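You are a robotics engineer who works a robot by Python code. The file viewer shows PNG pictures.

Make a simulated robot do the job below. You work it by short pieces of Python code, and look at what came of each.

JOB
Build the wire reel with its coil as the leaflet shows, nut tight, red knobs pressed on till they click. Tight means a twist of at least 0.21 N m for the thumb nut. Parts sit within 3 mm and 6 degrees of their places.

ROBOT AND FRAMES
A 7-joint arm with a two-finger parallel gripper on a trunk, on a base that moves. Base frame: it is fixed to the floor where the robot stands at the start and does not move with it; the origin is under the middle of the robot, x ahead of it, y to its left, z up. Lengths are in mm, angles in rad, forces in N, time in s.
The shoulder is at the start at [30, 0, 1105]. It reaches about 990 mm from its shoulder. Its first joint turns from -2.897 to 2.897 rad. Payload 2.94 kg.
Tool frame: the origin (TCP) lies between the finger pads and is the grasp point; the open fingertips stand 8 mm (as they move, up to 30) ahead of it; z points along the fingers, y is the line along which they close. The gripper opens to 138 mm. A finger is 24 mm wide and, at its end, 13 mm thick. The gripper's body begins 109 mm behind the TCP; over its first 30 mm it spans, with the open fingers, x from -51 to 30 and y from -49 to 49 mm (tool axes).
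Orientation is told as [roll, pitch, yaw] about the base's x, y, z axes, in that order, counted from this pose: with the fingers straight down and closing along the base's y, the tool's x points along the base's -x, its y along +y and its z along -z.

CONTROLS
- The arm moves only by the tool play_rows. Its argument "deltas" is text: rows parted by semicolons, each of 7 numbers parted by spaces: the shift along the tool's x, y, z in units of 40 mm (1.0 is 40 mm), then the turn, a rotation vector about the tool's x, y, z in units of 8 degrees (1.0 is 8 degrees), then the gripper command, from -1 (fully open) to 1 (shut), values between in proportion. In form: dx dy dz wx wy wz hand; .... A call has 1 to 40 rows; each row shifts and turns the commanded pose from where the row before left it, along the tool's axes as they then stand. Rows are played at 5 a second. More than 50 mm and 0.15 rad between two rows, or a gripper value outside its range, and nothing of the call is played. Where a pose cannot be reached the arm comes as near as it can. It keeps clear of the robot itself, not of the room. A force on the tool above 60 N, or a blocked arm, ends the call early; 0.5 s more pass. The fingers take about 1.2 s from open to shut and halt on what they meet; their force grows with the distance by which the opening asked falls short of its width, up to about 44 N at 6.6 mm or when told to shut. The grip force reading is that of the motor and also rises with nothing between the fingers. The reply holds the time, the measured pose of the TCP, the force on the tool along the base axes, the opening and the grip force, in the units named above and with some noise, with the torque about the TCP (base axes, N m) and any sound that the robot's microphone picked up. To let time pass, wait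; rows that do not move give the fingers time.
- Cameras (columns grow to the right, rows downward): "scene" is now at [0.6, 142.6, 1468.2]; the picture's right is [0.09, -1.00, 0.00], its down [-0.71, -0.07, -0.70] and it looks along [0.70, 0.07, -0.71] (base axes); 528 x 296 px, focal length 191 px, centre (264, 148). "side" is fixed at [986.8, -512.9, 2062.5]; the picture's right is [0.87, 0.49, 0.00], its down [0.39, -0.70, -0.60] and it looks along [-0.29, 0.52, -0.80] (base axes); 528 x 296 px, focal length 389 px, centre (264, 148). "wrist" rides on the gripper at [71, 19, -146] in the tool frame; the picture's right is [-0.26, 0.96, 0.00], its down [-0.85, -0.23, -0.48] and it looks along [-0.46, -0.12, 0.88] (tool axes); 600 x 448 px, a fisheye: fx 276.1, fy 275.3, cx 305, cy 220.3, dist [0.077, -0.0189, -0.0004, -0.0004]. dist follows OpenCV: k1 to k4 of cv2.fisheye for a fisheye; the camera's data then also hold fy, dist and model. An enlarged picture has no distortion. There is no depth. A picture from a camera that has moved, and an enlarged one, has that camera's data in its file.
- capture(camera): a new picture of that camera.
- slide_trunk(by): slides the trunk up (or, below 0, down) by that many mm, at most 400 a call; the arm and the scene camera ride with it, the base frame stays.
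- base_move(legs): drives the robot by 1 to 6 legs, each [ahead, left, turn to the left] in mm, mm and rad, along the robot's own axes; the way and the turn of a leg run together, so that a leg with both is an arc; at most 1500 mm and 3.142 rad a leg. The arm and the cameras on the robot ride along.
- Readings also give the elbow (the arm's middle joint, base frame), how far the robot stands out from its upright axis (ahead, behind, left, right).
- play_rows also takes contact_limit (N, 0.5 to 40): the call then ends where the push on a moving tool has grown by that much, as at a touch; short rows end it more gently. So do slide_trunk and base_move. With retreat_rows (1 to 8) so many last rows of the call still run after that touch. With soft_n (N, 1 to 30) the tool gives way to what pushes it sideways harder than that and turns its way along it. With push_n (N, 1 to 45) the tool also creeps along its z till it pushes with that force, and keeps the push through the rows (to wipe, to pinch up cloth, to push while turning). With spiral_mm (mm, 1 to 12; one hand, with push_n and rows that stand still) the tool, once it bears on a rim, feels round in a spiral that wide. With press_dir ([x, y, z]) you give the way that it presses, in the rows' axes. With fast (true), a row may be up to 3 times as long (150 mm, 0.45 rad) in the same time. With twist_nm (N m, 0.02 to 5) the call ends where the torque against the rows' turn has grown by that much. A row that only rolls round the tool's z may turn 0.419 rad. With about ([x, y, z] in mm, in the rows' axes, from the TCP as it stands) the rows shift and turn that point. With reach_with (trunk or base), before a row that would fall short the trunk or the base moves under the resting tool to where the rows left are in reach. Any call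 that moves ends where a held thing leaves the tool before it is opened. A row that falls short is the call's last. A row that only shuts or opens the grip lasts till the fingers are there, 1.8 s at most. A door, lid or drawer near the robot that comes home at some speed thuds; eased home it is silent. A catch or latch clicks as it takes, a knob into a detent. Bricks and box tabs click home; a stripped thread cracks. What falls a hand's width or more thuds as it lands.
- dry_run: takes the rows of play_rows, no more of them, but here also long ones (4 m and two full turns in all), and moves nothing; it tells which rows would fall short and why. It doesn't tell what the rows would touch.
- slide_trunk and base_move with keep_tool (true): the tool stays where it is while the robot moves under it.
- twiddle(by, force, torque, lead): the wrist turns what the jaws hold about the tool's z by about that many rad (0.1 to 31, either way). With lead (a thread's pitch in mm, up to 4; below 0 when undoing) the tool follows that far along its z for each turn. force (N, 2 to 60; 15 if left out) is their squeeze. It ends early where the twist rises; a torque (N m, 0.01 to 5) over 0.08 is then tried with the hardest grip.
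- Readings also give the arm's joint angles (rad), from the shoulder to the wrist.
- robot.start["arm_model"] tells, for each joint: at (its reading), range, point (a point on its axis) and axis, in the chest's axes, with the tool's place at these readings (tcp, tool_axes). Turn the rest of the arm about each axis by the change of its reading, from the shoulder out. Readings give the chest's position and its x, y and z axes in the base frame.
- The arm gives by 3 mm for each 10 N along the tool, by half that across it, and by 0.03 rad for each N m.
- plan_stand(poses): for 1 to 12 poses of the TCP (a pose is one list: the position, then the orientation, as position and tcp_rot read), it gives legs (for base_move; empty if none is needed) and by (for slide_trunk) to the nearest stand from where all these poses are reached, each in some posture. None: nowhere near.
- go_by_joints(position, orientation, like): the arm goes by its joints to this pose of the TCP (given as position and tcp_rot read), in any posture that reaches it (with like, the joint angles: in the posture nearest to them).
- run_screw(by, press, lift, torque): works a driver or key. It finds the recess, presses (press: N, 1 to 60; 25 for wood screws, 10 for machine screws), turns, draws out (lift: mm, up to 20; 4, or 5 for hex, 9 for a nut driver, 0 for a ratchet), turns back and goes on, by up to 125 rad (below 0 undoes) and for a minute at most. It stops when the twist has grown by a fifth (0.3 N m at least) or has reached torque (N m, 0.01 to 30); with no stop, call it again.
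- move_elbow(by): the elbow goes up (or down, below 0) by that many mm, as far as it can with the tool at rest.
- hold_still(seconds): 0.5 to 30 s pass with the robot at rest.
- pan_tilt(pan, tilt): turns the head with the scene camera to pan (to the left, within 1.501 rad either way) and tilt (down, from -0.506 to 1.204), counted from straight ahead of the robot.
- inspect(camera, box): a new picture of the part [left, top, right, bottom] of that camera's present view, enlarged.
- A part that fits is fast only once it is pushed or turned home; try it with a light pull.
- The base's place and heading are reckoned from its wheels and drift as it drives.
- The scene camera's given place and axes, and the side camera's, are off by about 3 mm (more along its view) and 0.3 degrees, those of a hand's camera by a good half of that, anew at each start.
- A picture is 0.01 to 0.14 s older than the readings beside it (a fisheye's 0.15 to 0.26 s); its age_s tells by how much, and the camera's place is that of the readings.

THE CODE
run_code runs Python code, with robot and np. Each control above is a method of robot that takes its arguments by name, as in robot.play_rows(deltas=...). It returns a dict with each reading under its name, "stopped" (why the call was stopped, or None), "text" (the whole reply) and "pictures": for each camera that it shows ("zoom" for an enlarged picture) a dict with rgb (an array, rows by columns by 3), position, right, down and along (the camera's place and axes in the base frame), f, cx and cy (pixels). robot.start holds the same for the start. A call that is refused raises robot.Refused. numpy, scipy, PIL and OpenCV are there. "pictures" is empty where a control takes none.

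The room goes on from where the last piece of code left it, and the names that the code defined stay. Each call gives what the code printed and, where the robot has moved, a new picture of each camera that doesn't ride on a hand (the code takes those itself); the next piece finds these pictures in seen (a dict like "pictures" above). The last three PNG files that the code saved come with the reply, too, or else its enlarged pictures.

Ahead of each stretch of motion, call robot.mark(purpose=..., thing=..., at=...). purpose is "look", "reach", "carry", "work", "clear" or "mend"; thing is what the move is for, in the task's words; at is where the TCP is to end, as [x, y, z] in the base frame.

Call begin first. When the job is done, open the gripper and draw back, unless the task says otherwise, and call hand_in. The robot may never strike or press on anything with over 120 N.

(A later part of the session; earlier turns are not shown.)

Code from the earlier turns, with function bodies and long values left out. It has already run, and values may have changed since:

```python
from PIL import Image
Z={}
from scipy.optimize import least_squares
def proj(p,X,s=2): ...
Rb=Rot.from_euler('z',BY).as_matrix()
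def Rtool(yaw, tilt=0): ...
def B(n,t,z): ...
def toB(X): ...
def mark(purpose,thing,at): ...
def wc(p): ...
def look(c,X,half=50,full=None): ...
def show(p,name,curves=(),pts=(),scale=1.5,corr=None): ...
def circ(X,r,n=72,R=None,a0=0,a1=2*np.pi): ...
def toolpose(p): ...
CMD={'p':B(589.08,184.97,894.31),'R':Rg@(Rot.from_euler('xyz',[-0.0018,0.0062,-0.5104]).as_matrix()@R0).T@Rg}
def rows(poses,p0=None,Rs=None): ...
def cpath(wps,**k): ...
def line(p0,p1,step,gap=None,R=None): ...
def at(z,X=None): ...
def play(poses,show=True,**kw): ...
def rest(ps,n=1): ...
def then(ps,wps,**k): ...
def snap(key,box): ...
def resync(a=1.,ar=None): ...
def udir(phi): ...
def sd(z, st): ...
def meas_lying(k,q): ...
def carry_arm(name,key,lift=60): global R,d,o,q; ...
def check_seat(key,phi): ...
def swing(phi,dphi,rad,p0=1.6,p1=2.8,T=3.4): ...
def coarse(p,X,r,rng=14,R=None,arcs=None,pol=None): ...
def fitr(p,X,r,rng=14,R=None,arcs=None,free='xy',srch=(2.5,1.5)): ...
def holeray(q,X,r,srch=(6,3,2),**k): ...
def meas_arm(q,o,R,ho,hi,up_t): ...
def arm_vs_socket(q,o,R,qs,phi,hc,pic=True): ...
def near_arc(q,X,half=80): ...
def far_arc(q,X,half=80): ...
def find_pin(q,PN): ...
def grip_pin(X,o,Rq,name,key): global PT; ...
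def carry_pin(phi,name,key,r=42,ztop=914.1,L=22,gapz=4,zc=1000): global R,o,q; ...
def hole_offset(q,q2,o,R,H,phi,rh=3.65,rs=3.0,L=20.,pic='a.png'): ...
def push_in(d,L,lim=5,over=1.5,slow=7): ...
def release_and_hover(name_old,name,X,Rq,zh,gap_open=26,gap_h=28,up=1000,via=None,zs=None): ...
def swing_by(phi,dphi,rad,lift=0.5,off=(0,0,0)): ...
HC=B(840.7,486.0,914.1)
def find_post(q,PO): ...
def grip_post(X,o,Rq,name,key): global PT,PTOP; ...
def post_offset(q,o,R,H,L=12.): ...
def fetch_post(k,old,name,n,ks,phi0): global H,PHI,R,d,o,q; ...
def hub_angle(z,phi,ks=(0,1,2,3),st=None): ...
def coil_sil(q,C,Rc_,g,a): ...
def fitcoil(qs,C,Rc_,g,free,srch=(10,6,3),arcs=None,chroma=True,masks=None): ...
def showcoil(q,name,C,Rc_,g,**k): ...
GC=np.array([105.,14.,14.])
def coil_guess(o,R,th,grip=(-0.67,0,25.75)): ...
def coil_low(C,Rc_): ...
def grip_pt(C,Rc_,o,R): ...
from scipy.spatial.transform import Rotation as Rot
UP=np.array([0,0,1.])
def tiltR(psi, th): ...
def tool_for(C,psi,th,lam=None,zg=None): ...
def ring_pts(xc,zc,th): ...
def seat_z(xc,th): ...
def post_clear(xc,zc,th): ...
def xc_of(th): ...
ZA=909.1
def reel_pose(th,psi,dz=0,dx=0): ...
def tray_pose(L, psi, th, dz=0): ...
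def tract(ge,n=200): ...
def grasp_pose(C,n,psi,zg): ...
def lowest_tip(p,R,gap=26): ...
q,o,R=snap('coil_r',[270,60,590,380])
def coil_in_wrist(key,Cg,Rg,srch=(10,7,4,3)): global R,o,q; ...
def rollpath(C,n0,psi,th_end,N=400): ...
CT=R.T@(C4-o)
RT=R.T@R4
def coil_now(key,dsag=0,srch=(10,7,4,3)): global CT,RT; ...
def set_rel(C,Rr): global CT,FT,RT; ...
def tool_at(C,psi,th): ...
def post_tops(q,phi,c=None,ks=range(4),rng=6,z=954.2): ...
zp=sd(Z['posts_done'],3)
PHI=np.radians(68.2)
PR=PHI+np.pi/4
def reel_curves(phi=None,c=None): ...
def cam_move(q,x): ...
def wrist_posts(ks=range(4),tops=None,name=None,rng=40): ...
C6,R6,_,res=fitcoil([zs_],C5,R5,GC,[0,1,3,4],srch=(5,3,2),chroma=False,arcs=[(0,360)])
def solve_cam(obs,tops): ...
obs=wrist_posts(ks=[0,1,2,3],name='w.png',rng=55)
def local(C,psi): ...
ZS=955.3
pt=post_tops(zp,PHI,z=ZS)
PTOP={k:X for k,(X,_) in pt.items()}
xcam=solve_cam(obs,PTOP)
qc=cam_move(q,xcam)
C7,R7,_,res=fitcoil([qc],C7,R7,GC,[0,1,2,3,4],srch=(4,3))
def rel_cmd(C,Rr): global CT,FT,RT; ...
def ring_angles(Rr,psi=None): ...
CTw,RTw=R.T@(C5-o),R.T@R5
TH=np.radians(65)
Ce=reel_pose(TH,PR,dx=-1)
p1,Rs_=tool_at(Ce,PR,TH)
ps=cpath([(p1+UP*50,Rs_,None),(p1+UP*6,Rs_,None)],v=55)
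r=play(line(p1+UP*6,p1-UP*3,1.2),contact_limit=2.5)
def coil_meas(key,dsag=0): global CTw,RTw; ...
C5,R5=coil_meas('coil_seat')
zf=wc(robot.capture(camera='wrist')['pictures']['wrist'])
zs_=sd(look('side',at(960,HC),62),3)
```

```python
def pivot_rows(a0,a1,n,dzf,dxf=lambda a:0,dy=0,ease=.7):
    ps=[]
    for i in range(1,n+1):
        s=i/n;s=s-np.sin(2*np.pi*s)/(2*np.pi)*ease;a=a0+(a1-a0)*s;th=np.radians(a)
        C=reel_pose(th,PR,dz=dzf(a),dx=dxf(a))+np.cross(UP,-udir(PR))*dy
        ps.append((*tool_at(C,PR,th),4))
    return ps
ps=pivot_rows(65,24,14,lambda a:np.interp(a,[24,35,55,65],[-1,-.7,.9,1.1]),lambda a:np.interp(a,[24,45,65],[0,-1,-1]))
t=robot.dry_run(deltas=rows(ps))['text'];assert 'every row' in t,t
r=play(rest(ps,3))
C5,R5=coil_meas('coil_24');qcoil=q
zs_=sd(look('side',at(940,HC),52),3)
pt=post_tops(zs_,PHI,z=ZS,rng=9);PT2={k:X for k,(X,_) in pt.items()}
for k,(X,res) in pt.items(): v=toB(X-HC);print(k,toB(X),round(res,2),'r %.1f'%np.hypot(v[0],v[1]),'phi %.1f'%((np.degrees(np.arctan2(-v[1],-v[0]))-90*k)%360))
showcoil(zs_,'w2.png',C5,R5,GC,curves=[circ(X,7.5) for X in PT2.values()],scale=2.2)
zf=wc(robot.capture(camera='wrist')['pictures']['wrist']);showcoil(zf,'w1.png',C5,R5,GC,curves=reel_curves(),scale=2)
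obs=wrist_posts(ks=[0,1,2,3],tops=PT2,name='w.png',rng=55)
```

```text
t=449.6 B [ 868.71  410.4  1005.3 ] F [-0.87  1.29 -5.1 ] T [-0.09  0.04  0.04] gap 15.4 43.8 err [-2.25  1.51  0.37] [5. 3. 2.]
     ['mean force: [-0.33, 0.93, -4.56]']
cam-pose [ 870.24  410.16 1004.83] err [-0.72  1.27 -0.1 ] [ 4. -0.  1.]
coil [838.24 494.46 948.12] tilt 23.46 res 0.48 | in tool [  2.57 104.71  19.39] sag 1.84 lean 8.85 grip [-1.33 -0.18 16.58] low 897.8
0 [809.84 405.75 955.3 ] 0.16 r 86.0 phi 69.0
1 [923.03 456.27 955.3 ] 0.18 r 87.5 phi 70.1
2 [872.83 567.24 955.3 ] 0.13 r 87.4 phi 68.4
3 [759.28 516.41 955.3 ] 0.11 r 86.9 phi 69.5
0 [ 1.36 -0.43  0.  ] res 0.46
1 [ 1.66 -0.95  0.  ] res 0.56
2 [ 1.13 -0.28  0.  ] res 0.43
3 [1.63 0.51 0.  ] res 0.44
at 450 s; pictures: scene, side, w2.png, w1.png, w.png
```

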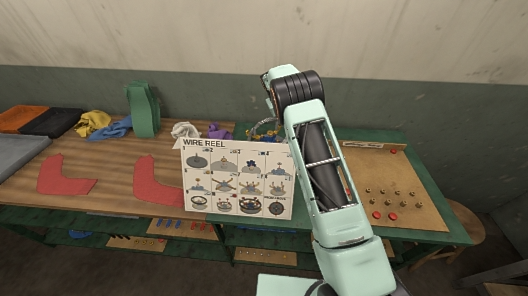

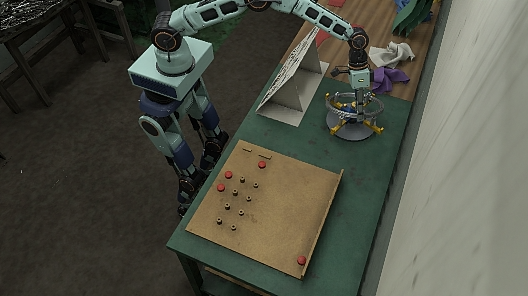

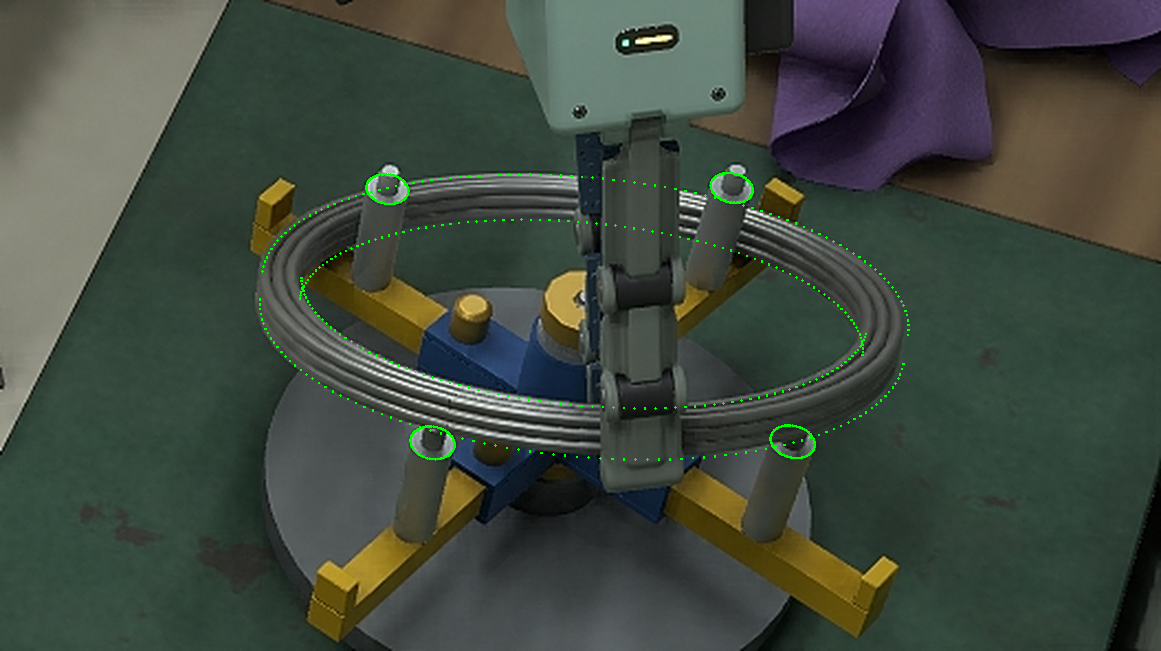

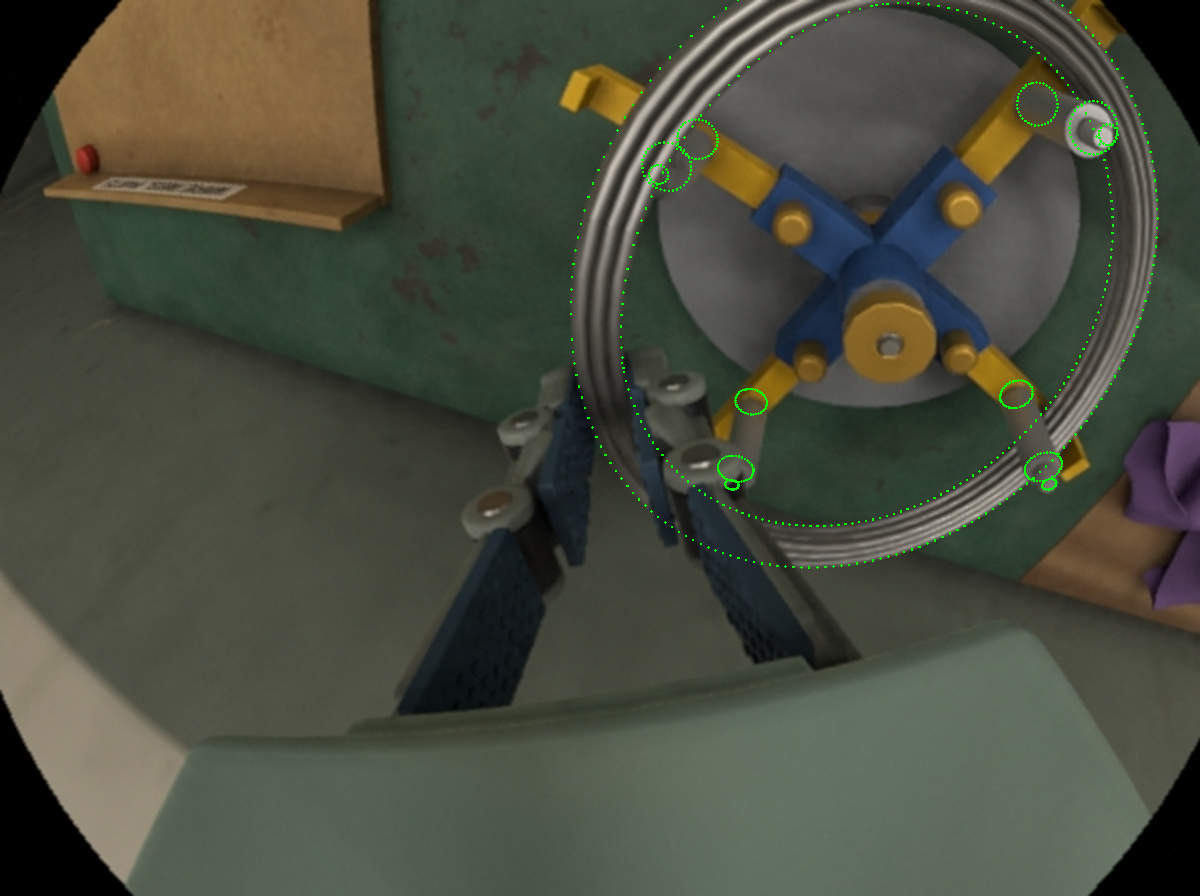

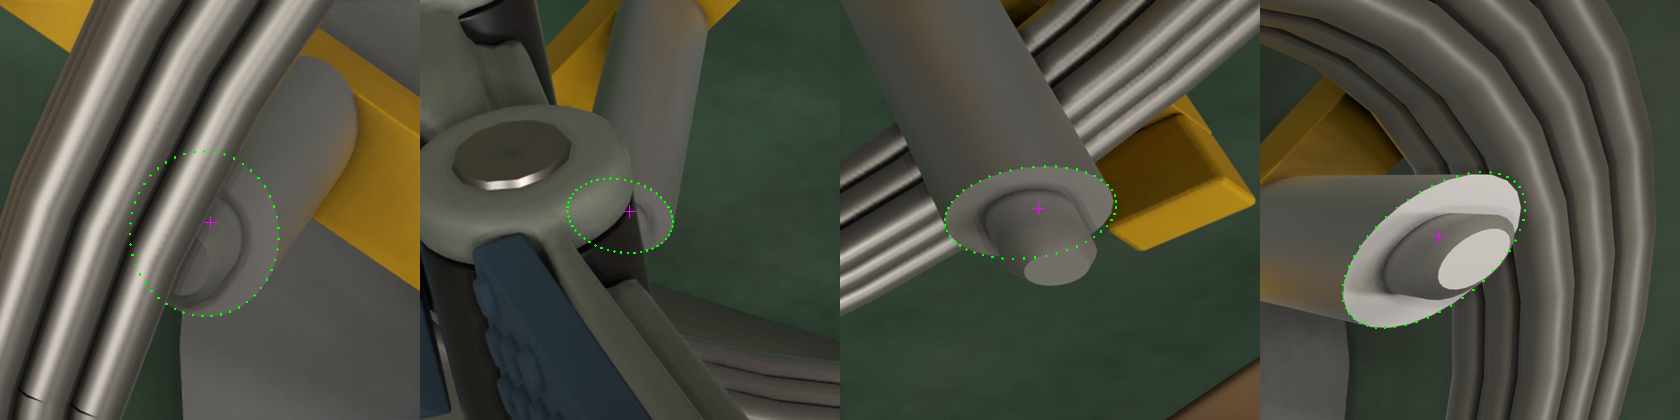

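```python
xcam=solve_cam(obs,PT2);qc=cam_move(qcoil,xcam)
C7,R7,_,res=fitcoil([qc],C5,R5,GC,[0,1,2,3,4],srch=(6,4,3));print('wrist',toB(C7),local(C7,PR),ring_angles(R7),res)
C8,R8,_,res=fitcoil([qc,zs_],C7,R7,GC,[0,1,2,3,4],srch=(4,3,2),chroma=False);print('both',toB(C8),local(C8,PR),ring_angles(R8),res)
C6,R6,_,res=fitcoil([zs_],C7,R7,GC,[0,1,3,4],srch=(4,3,2),chroma=False);print('side',toB(C6),local(C6,PR),ring_angles(R6),res)
showcoil(zs_,'w2.png',C8,R8,GC,curves=[circ(X,7.5) for X in PT2.values()],scale=2.2)
for k,X in PT2.items(): print(k,local(X,PR))
PB={k:at(ZA,at(0,B(841.1,486.3,0))+86*udir(np.radians(69.3)+k*np.pi/2)) for k in range(4)}
def clear_real(C,Rr,tops):
    P=np.concatenate([circ(C+Rr[:,2]*h,rho,720,Rr) for rho,h in[(98,-7),(98,7),(98,0),(101,-7),(105,-7)]]);out=[]
    for k in range(4):
        ax=tops[k]-PB[k];L=np.linalg.norm(ax);ax=ax/L;v=P-PB[k];h=v@ax;r=np.linalg.norm(v-h[:,None]*ax,axis=1);d=[]
        for rr,top in[(7.5,L),(4,L+9.2)]:
            a=r-rr;b=h-top;d.append(np.where((a>0)&(b>0),np.hypot(a,b),np.maximum(a,b)).min())
        out.append(min(d))
    return np.array(out)
print('now',clear_real(C8,R8,PT2))
ey=np.cross(UP,-udir(PR))
for a in[23,22,21,20,19,18,17,16,15,14,13,12,10,8,4,0]:
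    th=np.radians(a);bst=None
    for dx in np.arange(-4,4.1,.5):
        C0=reel_pose(th,PR,dx=dx)
        for dy in np.arange(-2,2.1,.5):
            c=clear_real(C0+ey*dy,tiltR(PR,th),PT2)
            if bst is None or c.min()>bst[0]: bst=(c.min(),xc_of(th)+dx,dy,c)
    print(a,np.round(bst[:3],1),np.round(bst[3],1))
```

```text
cam shift [-1.56 -0.3  -0.66] rot [ 1.8 -2.2  2.4] res [ 0.22  0.01  0.63  0.09 -0.32  0.53 -0.13 -0.57]
wrist [837.02 494.79 947.93] [ 9.5 -0.1 38.8] (np.float64(23.53), np.float64(0.31)) 0.4709370373959614
both [836.89 494.81 947.89] [ 9.6  0.  38.8] (np.float64(23.85), np.float64(0.36)) 0.5438896291148271
side [836.33 495.1  947.93] [10.1  0.4 38.8] (np.float64(23.61), np.float64(0.19)) 0.26648772458225245
0 [-61.6  60.   46.2]
1 [-59.8 -64.   46.2]
2 [ 62.  -61.5  46.2]
3 [60.  62.9 46.2]
now [6.34 5.87 4.69 5.19]
23 [ 5.2 10.8 -1.5] [5.6 5.2 6.8 5.4]
22 [ 3.1  7.3 -1.5] [3.4 3.1 4.6 3.4]
21 [ 2.   4.9 -1. ] [2.4 2.  2.9 2.4]
20 [ 2.5  4.5 -1. ] [2.5 2.5 3.  2.5]
19 [ 2.5  4.4 -1. ] [2.9 2.5 3.3 2.7]
18 [ 1.9  3.2 -1.5] [1.9 2.  3.2 1.9]
17 [ 1.6  1.6 -0.5] [2.2 1.6 1.7 1.8]
16 [ 1.9  1.5 -0.5] [2.5 1.9 2.  2.1]
15 [ 1.6  0.5 -0.5] [2.4 1.6 1.6 1.7]
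14 [ 1.7  0.5 -1. ] [2.  2.  2.3 1.7]
13 [ 2.1  0.6 -1. ] [2.1 2.1 2.7 2.1]
12 [ 1.7 -0.2 -1. ] [1.8 1.8 2.3 1.7]
10 [ 2.3 -0.5 -0.5] [2.9 2.3 2.3 2.4]
8 [ 2.8 -0.5 -0.5] [3.4 2.8 2.8 2.8]
4 [ 3.6 -0.5 -0.5] [4.2 3.8 3.6 3.6]
0 [ 4.   0.  -0.5] [4.5 4.2 4.1 4. ]
at 450 s; pictures: w2.png
```

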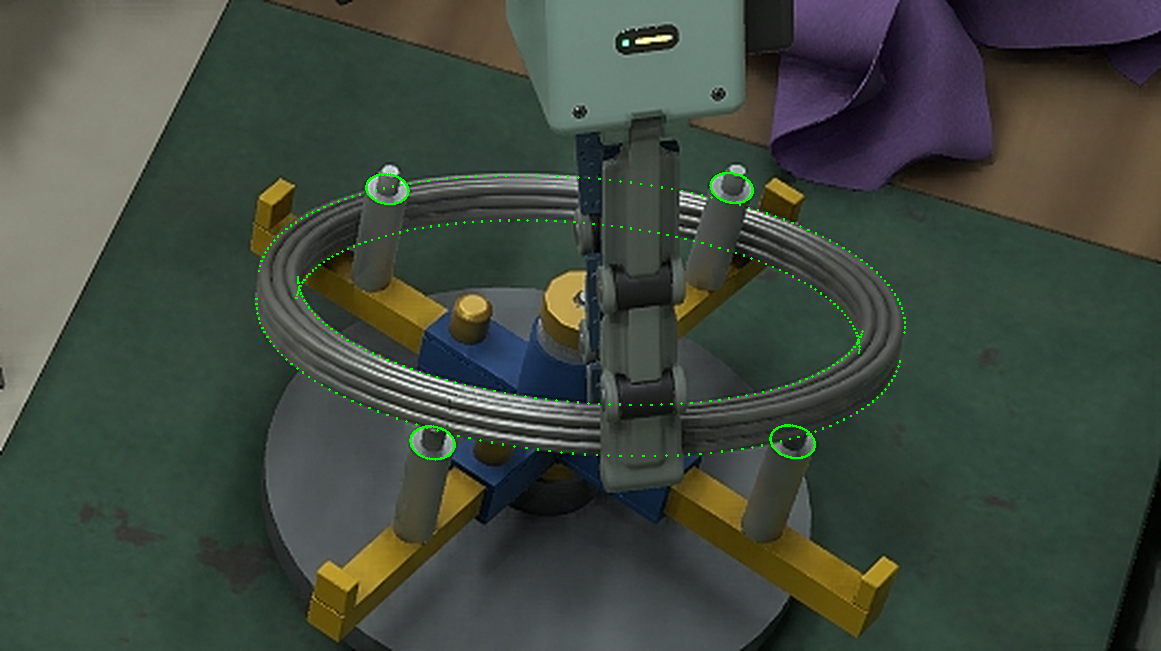

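```python
C9=C8+B(-.2,.1,0);R9=Rot.from_rotvec(np.cross(udir(PR),UP)*np.radians(-.15)).as_matrix()@R8
rel_cmd(C9,R9);a0=ring_angles(R9)[0];x0=local(C9,PR)[0];dz0=local(C9,PR)[2]-seat_z(x0,np.radians(a0));print(a0,x0,dz0)
XA=([0,4,8,12,15,16,17,18,19,20,21,22,23,a0],[0,-.2,-.5,-.7,-.3,.1,.6,1.3,2.1,2.9,3.9,5.6,8,x0])
def lay(a,dzz=None,dy=-.7,dx=0):
    th=np.radians(a);x=np.interp(a,*XA)+dx
    return at(ZA+seat_z(x,th)+(dz0+1 if dzz is None else dzz),HC-udir(PR)*x+ey*dy)
ps=[]
for a in[23,22,21,19.8,18.5,17.2,16,14.7,13.4,12,10.6,9.2,7.8,6.4,5,3.8,3]:
    ps.append((*tool_at(lay(a),PR,np.radians(a)),4))
print([np.round(toB(b[0]-a_[0]),1).tolist() for a_,b in zip([(CMD['p'],)]+ps[:4],ps[:5])])
t=robot.dry_run(deltas=rows(ps))['text'];assert 'every row' in t,t
r=play(rest(ps,2),contact_limit=4)
C5,R5=coil_meas('coil_3');qcoil=q
zs_=sd(look('side',at(930,HC),50),3)
pt=post_tops(zs_,np.radians(69.3),z=ZS,rng=7);PT2={k:X for k,(X,_) in pt.items()}
for k,(X,res) in pt.items(): v=toB(X-HC);print(k,toB(X),round(res,2),'r %.1f'%np.hypot(v[0],v[1]),'phi %.1f'%((np.degrees(np.arctan2(-v[1],-v[0]))-90*k)%360))
showcoil(zs_,'w2.png',C5,R5,GC,curves=[circ(X,7.5) for X in PT2.values()],scale=2.2)
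zf=wc(robot.capture(camera='wrist')['pictures']['wrist']);showcoil(zf,'w1.png',C5,R5,GC,curves=reel_curves(),scale=2)
```

```text
23.7 9.8 -1.3262398732858998
[[1.7, -1.9, -0.8], [1.3, -3.1, -2.7], [1.0, -2.4, -2.8], [0.9, -2.1, -3.6], [0.9, -2.0, -4.0]]
t=453.6 B [880.05 389.45 941.2 ] F [ 0.94 -1.6  -3.9 ] T [-0.09 -0.14 -0.02] gap 15.4 43.5 err [-1.14  2.39  0.39] [-1.  2.  4.]
     ['mean force: [0.09, -0.44, -4.19]']
cam-pose [880.5  386.9  941.55] err [-0.69 -0.16  0.74] [-4.  1.  3.]
coil [842.64 484.24 919.68] tilt 3.33 res 0.37 | in tool [  2.48 104.93  19.27] sag 1.99 lean 8.74 grip [-1.37  0.05 16.18] low 906.3
0 [808.32 407.44 955.3 ] 0.12 r 85.0 phi 67.6
1 [922.68 455.22 955.3 ] 0.15 r 87.6 phi 69.4
2 [874.63 564.38 955.3 ] 0.57 r 85.4 phi 66.6
3 [759.   523.11 955.3 ] 0.18 r 89.7 phi 65.6
at 454 s; pictures: scene, side, w2.png, w1.png
```

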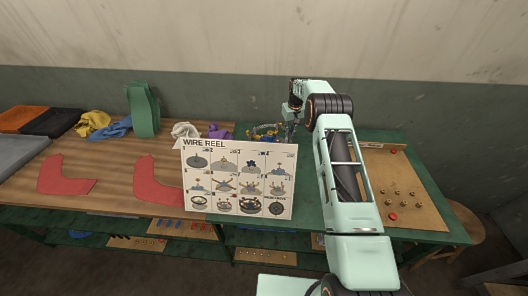

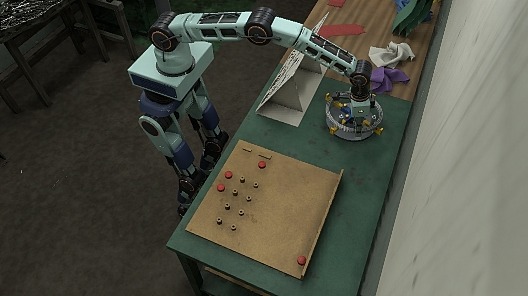

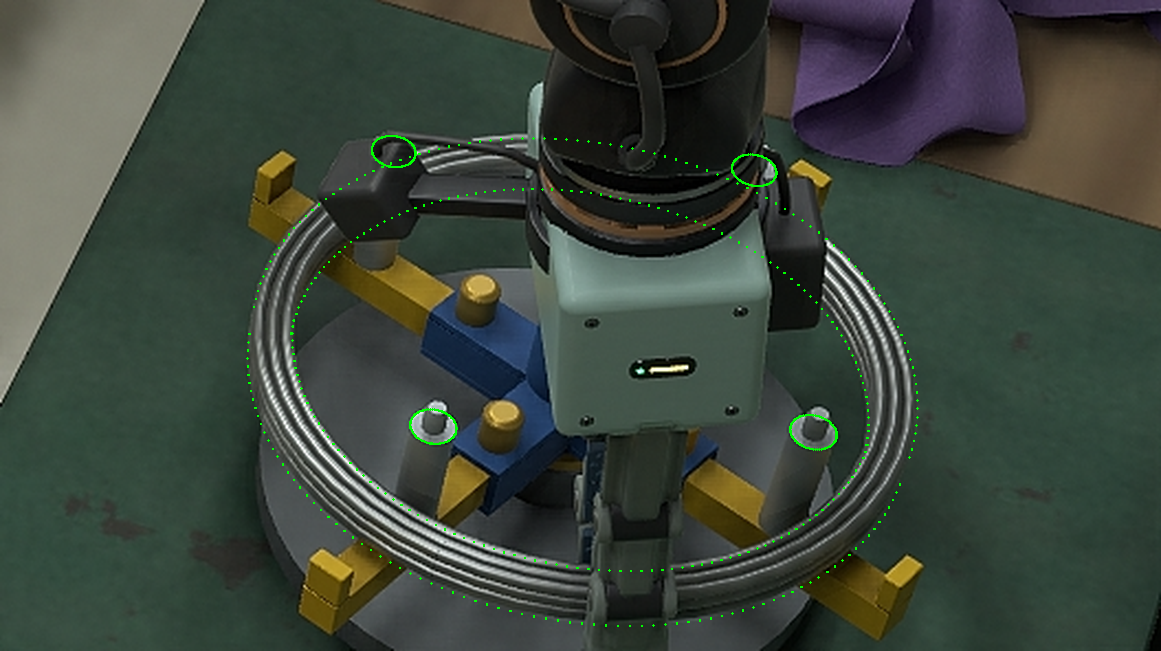

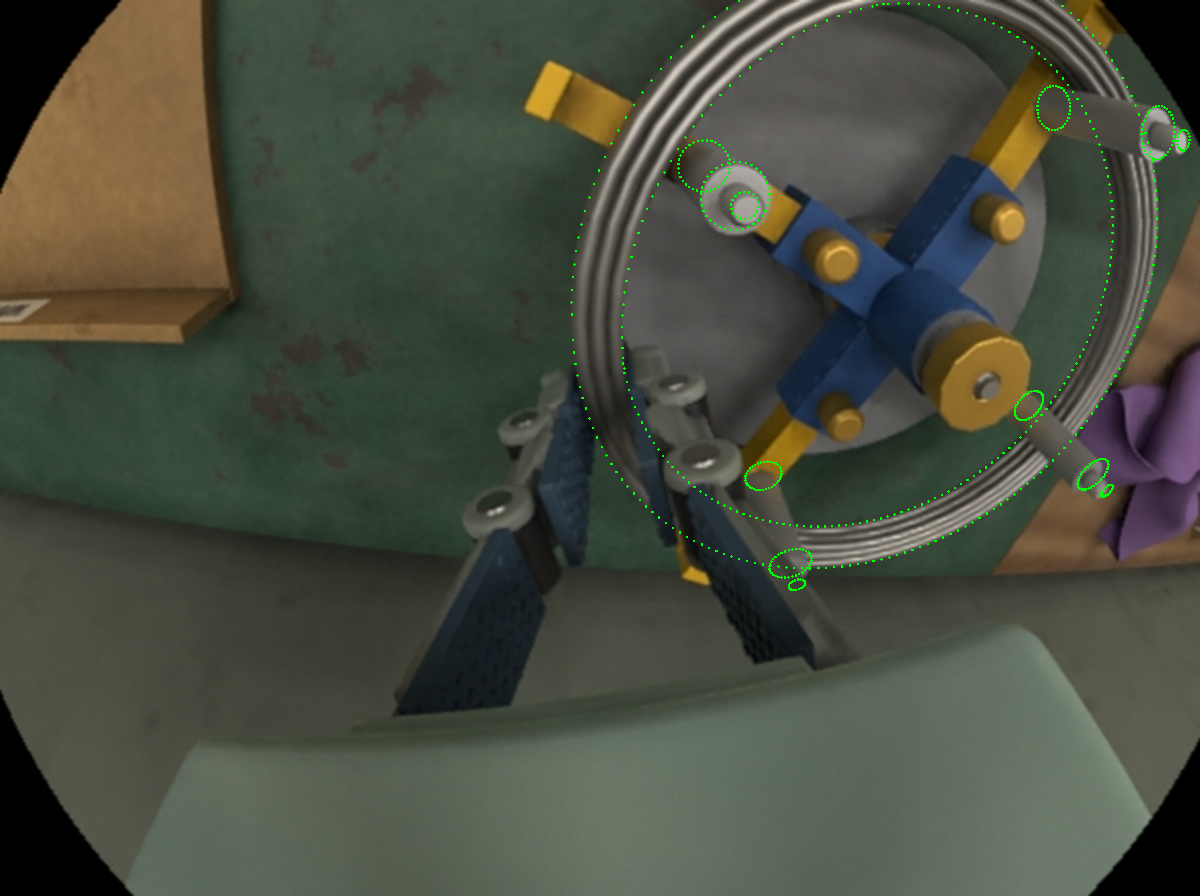

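```python
C6,R6,_,res=fitcoil([zs_],at(919.2,C5),R5,GC,[0,1,3,4],srch=(6,4,2),chroma=False);print('side',toB(C6),local(C6,PR),ring_angles(R6),res)
showcoil(zs_,'w2.png',C6,R6,GC,curves=[circ(X,7.5) for X in PT2.values()],scale=2.2)
full=wc(robot.capture(camera='wrist')['pictures']['wrist']);ims=[];got={}
for name,X,rr in[('stud',at(963.8,HC),3.2),('pin0',at(928,HC+42*udir(PHI)),4.5),('pin1',at(928,HC+42*udir(PHI+np.pi/2)),4.5),('pin3',at(928,HC+42*udir(PHI-np.pi/2)),4.5)]:
    z=wc(look('wrist',X,24,full));Xf,rf,res=fitr(z,X,rr,30,free='xyr',srch=(8,5,3));print(name,toB(Xf),toB(Xf-X),round(rf,2),round(res,2));got[name]=Xf
    ims.append(show(z,None,curves=[circ(Xf,rf,48)],pts=[X],scale=.7))
im=Image.new('RGB',(sum(i.width for i in ims),ims[0].height));x=0
for i in ims: im.paste(i,(x,0));x+=i.width
im.save('w.png')
print('pins 1,3 mid',toB((got['pin1']+got['pin3'])/2),'coil',toB(C5))
obs=wrist_posts(ks=[0,2,3],tops={k:at(ZS,HC+87*udir(PHI+k*np.pi/2)) for k in range(4)},name='w1.png',rng=40)
for k,(X,_,_) in obs.items(): print(k,toB(X))
```

```text
side [842.65 484.51 919.2 ] [-2.1 -1.2 10.1] (np.float64(4.03), np.float64(1.42)) 0.7557915763817069
stud [841.53 484.16 963.8 ] [ 0.83 -1.84  0.  ] 2.97 0.21
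pin0 [826.51 446.9  928.  ] [ 1.4 -0.1  0. ] 4.63 0.92
pin1 [882.29 469.39 928.  ] [ 2.59 -1.01  0.  ] 4.89 0.68
pin3 [802.29 499.96 928.  ] [ 0.59 -1.64  0.  ] 4.28 0.61
pins 1,3 mid [842.29 484.67 928.  ] coil [842.64 484.24 919.68]
0 [ 0.52 -0.16  0.  ] res 1.30
2 [ 0.65 -3.95  0.  ] res 0.45
3 [ 0.96 -2.    0.  ] res 0.36
0 [808.91 405.06 955.3 ]
2 [873.65 562.83 955.3 ]
3 [760.88 516.31 955.3 ]
at 454 s; pictures: w2.png, w.png, w1.png
```

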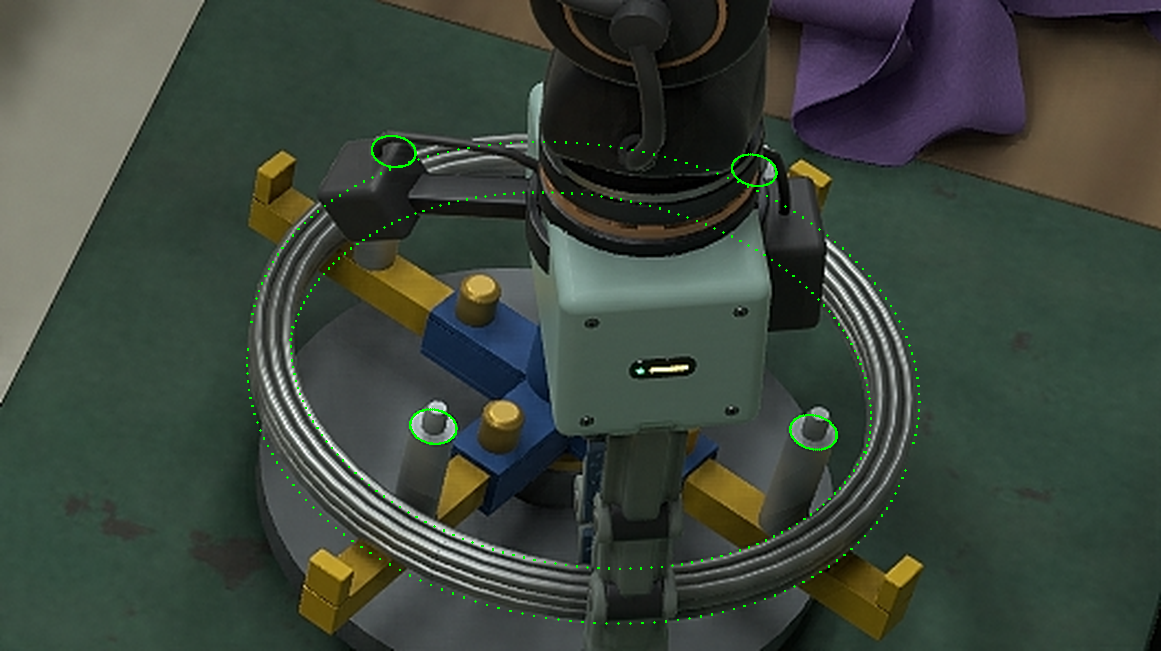

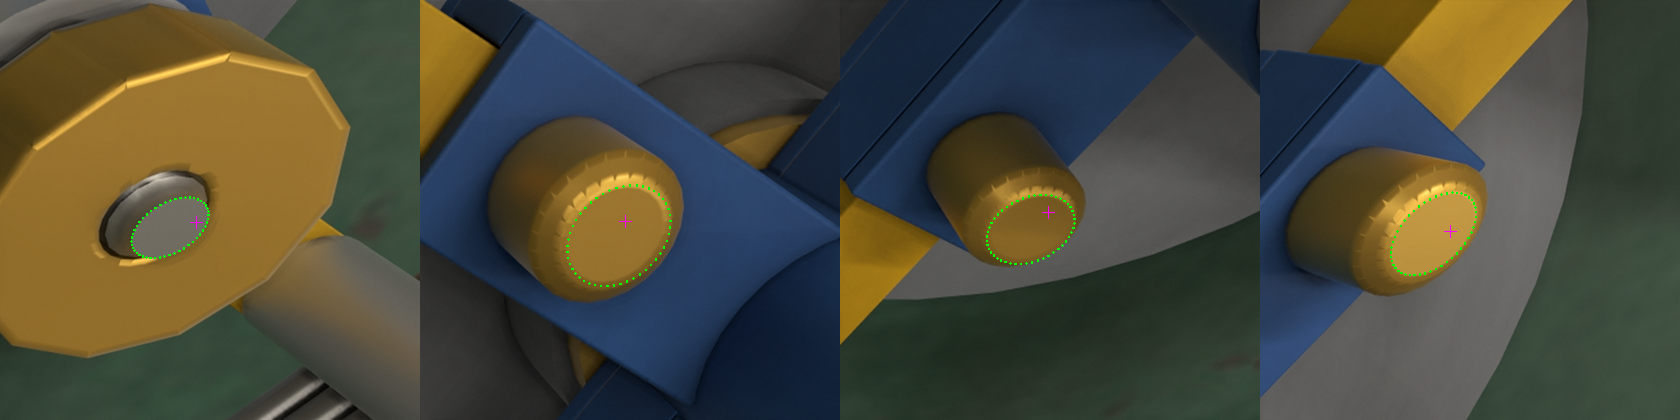

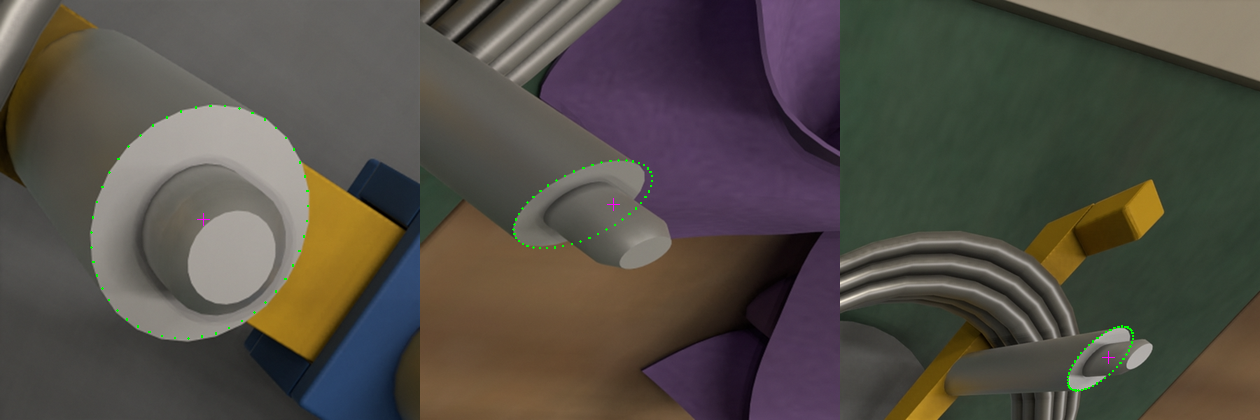

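```python
best_=None
for dn in(-1.5,0,1.5):
    for dt in(-1.5,0,1.5):
        C6,R6,_,res=fitcoil([zs_],B(841+dn,486.3+dt,919.2),tiltR(PR,np.radians(3.2)),GC,[0,1],srch=(3,2),chroma=False,arcs=[(-80,35),(135,260)])
        if best_ is None or res<best_[0]: best_=(res,C6)
print('side',toB(best_[1]),best_[0])
showcoil(zs_,'w2.png',best_[1],R6,GC,scale=2.2)
```

```text
side [842.01 486.32 919.2 ] 0.378519507207249
at 454 s; pictures: w2.png
```

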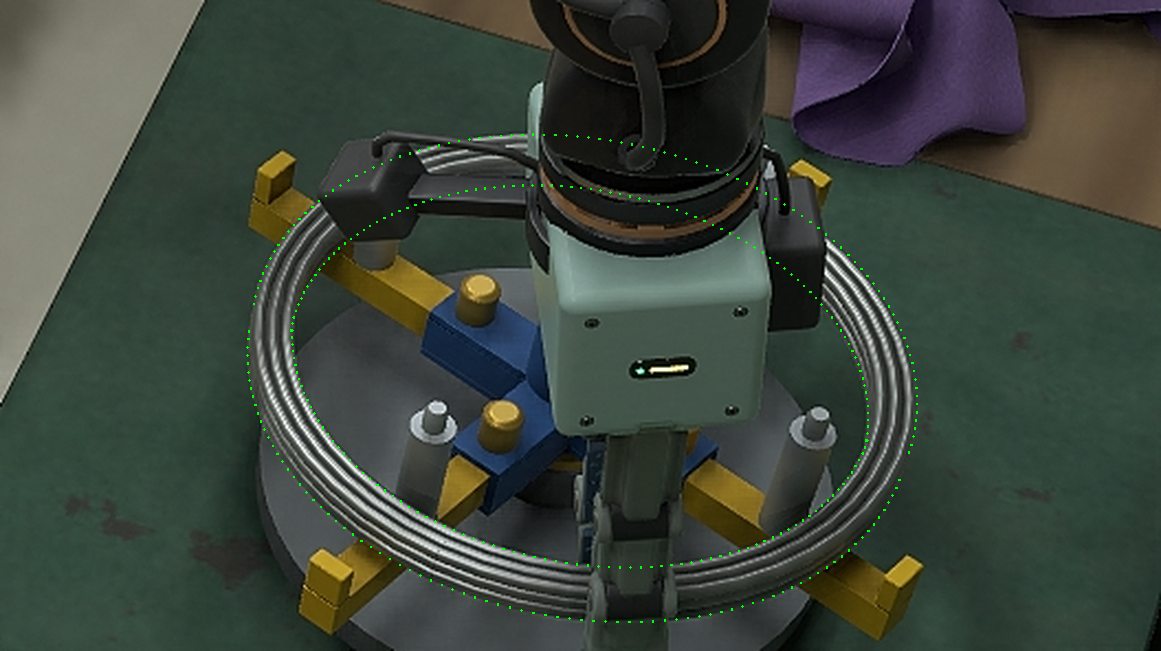

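```python
ps=[(*tool_at(lay(a,dz,dy=dy,dx=.2),PR,np.radians(a)),4) for a,dz,dy in[(2.4,-.3,-.2),(1.6,-.3,.3),(.8,-.4,.4),(0,-.6,.4),(0,-1.4,.4),(0,-2.2,.4)]]
print([np.round(toB(a-CMD['p']),1).tolist() for a,_,_ in ps])
r=play(rest(ps,2),contact_limit=5)
C5,R5=coil_meas('coil_0');print(r['stopped'])
```

```text
[[-0.5, -0.2, -2.0], [-0.8, -0.6, -4.6], [-0.9, -0.8, -7.4], [-0.8, -1.0, -10.3], [-0.8, -1.0, -11.1], [-0.8, -1.0, -11.9]]
t=455.5 B [880.1  387.94 932.9 ] F [-0.83 -0.22 -2.1 ] T [-0.14 -0.12  0.05] gap 15.4 43.2 err [-0.31  1.85  3.96] [-3. -0.  0.]
     ["stopped in row 7: the force on the tool changed by as much as was asked; the commanded pose now lies on the row's line, as far along as the tool got"]
cam-pose [879.83 386.83 932.5 ] err [-0.58  0.75  3.56] [-4. -1. -2.]
coil [842.29 485.41 916.71] tilt 0.11 res 0.37 | in tool [  2.1  104.99  18.68] sag 1.74 lean 8.60 grip [-1.37  0.08 15.98] low 909.5
stopped in row 7: the force on the tool changed by as much as was asked; the commanded pose now lies on the row's line, as far along as the tool got
at 456 s; pictures: scene, side, 551_zoom.png, 552_zoom.png
```

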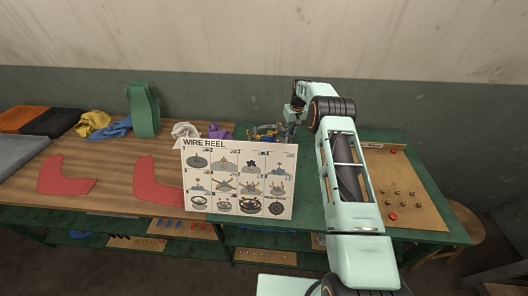

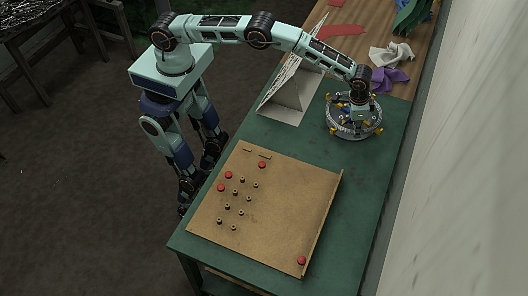

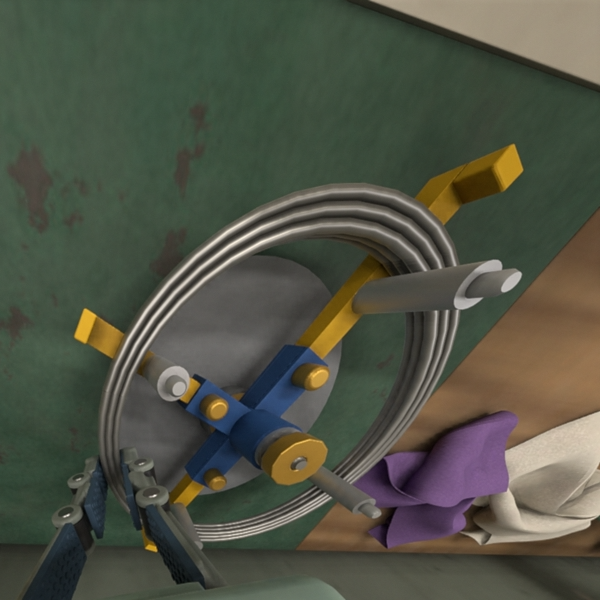

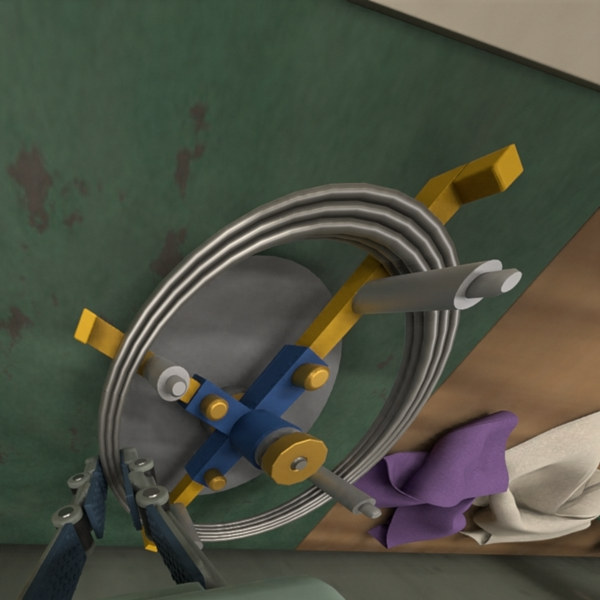

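```python
full=wc(robot.capture(camera='wrist')['pictures']['wrist'])
z=wc(look('wrist',at(963.8,HC),24,full));Xf,rf,res=fitr(z,at(963.8,HC),3.0,40,free='xyr',srch=(5,3));print('stud',toB(Xf),rf,res,'coil-stud',toB(C5-Xf))
zs_=sd(look('side',at(930,HC),50),3);best_=None
for dn in(-1.5,0,1.5):
    for dt in(-1.5,0,1.5):
        C6,R6,_,res=fitcoil([zs_],B(841+dn,486.3+dt,915.8),np.eye(3),GC,[0,1],srch=(3,2),chroma=False,arcs=[(-80,35),(135,260)])
        if best_ is None or res<best_[0]: best_=(res,C6)
print('side',toB(best_[1]),best_[0]);showcoil(zs_,'w2.png',best_[1],R6,GC,scale=2.2)
# knob A from the earlier wrist picture
zk=wc(Z['kA_h'])
for zt in(872.8,):
    Xk,rk,res=fitr(zk,B(596,141,zt),14,40,free='xyr',srch=(5,3));print('kA',toB(Xk),rk,res)
show(zk,'w.png',curves=[circ(Xk,rk),circ(at(858.9,Xk),rk)],scale=1.3)
```

```text
stud [841.42 484.94 963.8 ] 2.9639248513780885 0.20267930554071573 coil-stud [  0.87   0.47 -47.09]
side [841.29 486.55 915.8 ] 0.39309305988203835
kA [596.65 139.48 872.8 ] 13.792693683256656 0.1912977431071522
at 456 s; pictures: w2.png, w.png
```

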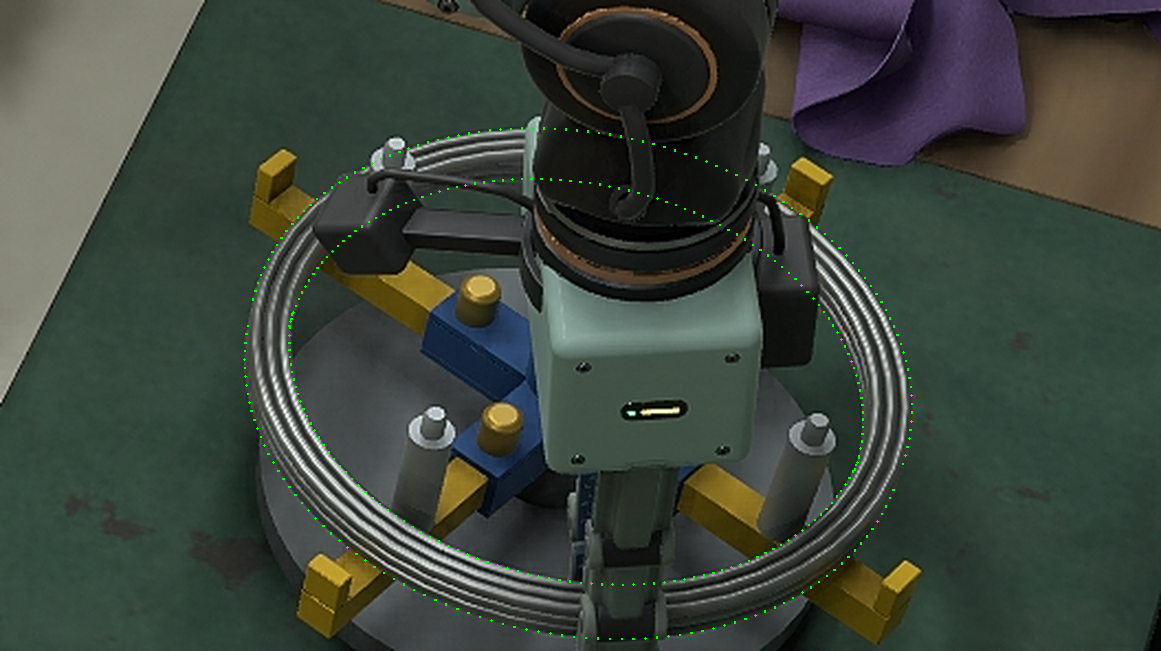

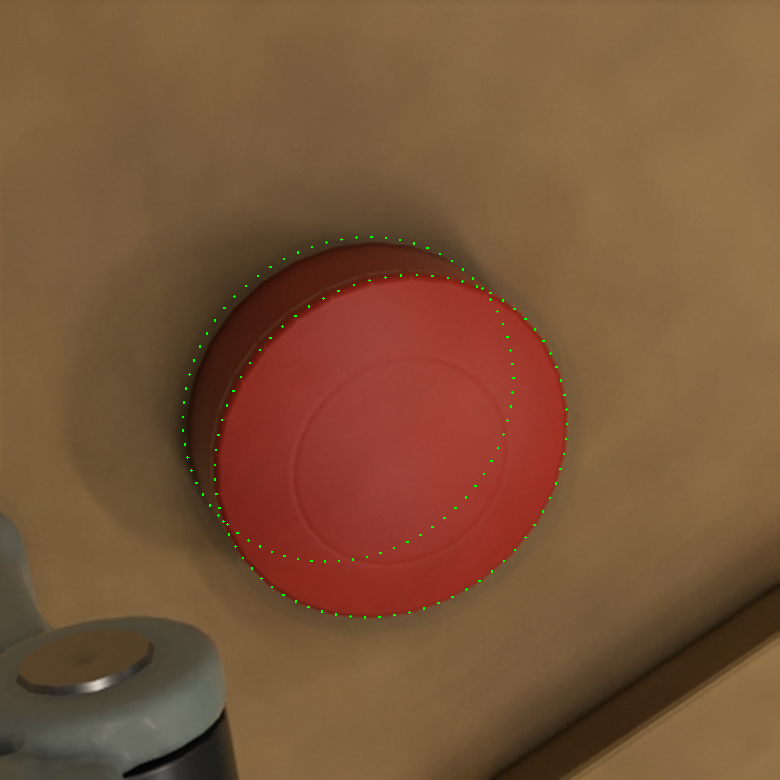

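```python
resync(1.,0.5)
KA=B(596.6,139.6,871);YK=np.radians(20);Rk=Rtool(YK)
p=CMD['p'].copy();zt=CMD['R'][:,2];mark('clear','coil',at(1005,p))
ps=[(p,CMD['R'],15),(p,CMD['R'],19),(p+[0,0,.5],CMD['R'],26),(p+[0,0,2],CMD['R'],28)]
ps=then(ps,[(at(1005,p)+B(-6,-3,0),None,28)],v=150)
play(ps)
mark('reach','red knob',at(890,KA))
ps=cpath([(B(745,260,1003),Rtool(YK,.08),36),(at(945,KA)+B(6,6,0),Rk,42),(at(913,KA),Rk,42)],v=230)
t=robot.dry_run(deltas=rows(ps))['text'];assert 'every row' in t,t
play(rest(ps,3))
q,o,R=snap('kA',[262,128,352,218])
Xk,rk,res=fitr(q,KA,14,30,free='xyr',srch=(5,3));print('kA',toB(Xk),rk,res)
show(q,'w.png',curves=[circ(Xk,rk),circ(at(858.9,Xk),rk)],pts=[o+R@[0,0,30.4]],scale=1.5)
zs_=sd(look('side',at(930,HC),46),3);Z['coil_done']=zs_
C6,R6,_,res=fitcoil([zs_],B(841.3,486.5,915.8),np.eye(3),GC,[0,1],srch=(3,2),chroma=False);print('coil',toB(C6),res)
pt=post_tops(zs_,np.radians(68.5),z=ZS,rng=7);PT2={k:X for k,(X,_) in pt.items()}
for k,(X,res) in pt.items(): v=toB(X-HC);print(k,toB(X),round(res,2),'r %.1f'%np.hypot(v[0],v[1]),'phi %.1f'%((np.degrees(np.arctan2(-v[1],-v[0]))-90*k)%360))
show(zs_,'w2.png',curves=[circ(X,7.5) for X in PT2.values()],scale=2.2)
```

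```text
t=458.8 B [ 872.99  383.23 1002.9 ] F [0.61 0.04 0.4 ] T [-0.01  0.02 -0.03] gap 27.9 0.0 err [-0.98 -1.15 -2.1 ] [ 4. -1.  0.]
t=461.9 B [596.5  140.47 912.4 ] F [-0.21 -0.08  0.1 ] T [0.   0.   0.01] gap 41.6 0.1 err [-0.1   0.87 -0.6 ] [-3. -2.  3.]
     ['mean force: [0.43, -0.36, 0.26]']
cam-pose [595.66 138.99 911.71] err [-0.94 -0.61 -1.29] [-4. -5.  2.]
kA [596.01 140.3  871.  ] 13.835414924099156 0.4611002883487142
coil [841.23 486.1  915.8 ] 0.3382219772580082
0 [808.55 404.18 955.3 ] 0.12 r 87.9 phi 68.6
1 [922.96 452.46 955.3 ] 0.12 r 88.8 phi 67.8
2 [874.46 565.79 955.3 ] 0.13 r 86.6 phi 67.1
3 [760.07 517.54 955.3 ] 0.13 r 86.6 phi 68.6
at 462 s; pictures: scene, side, w.png, w2.png
```

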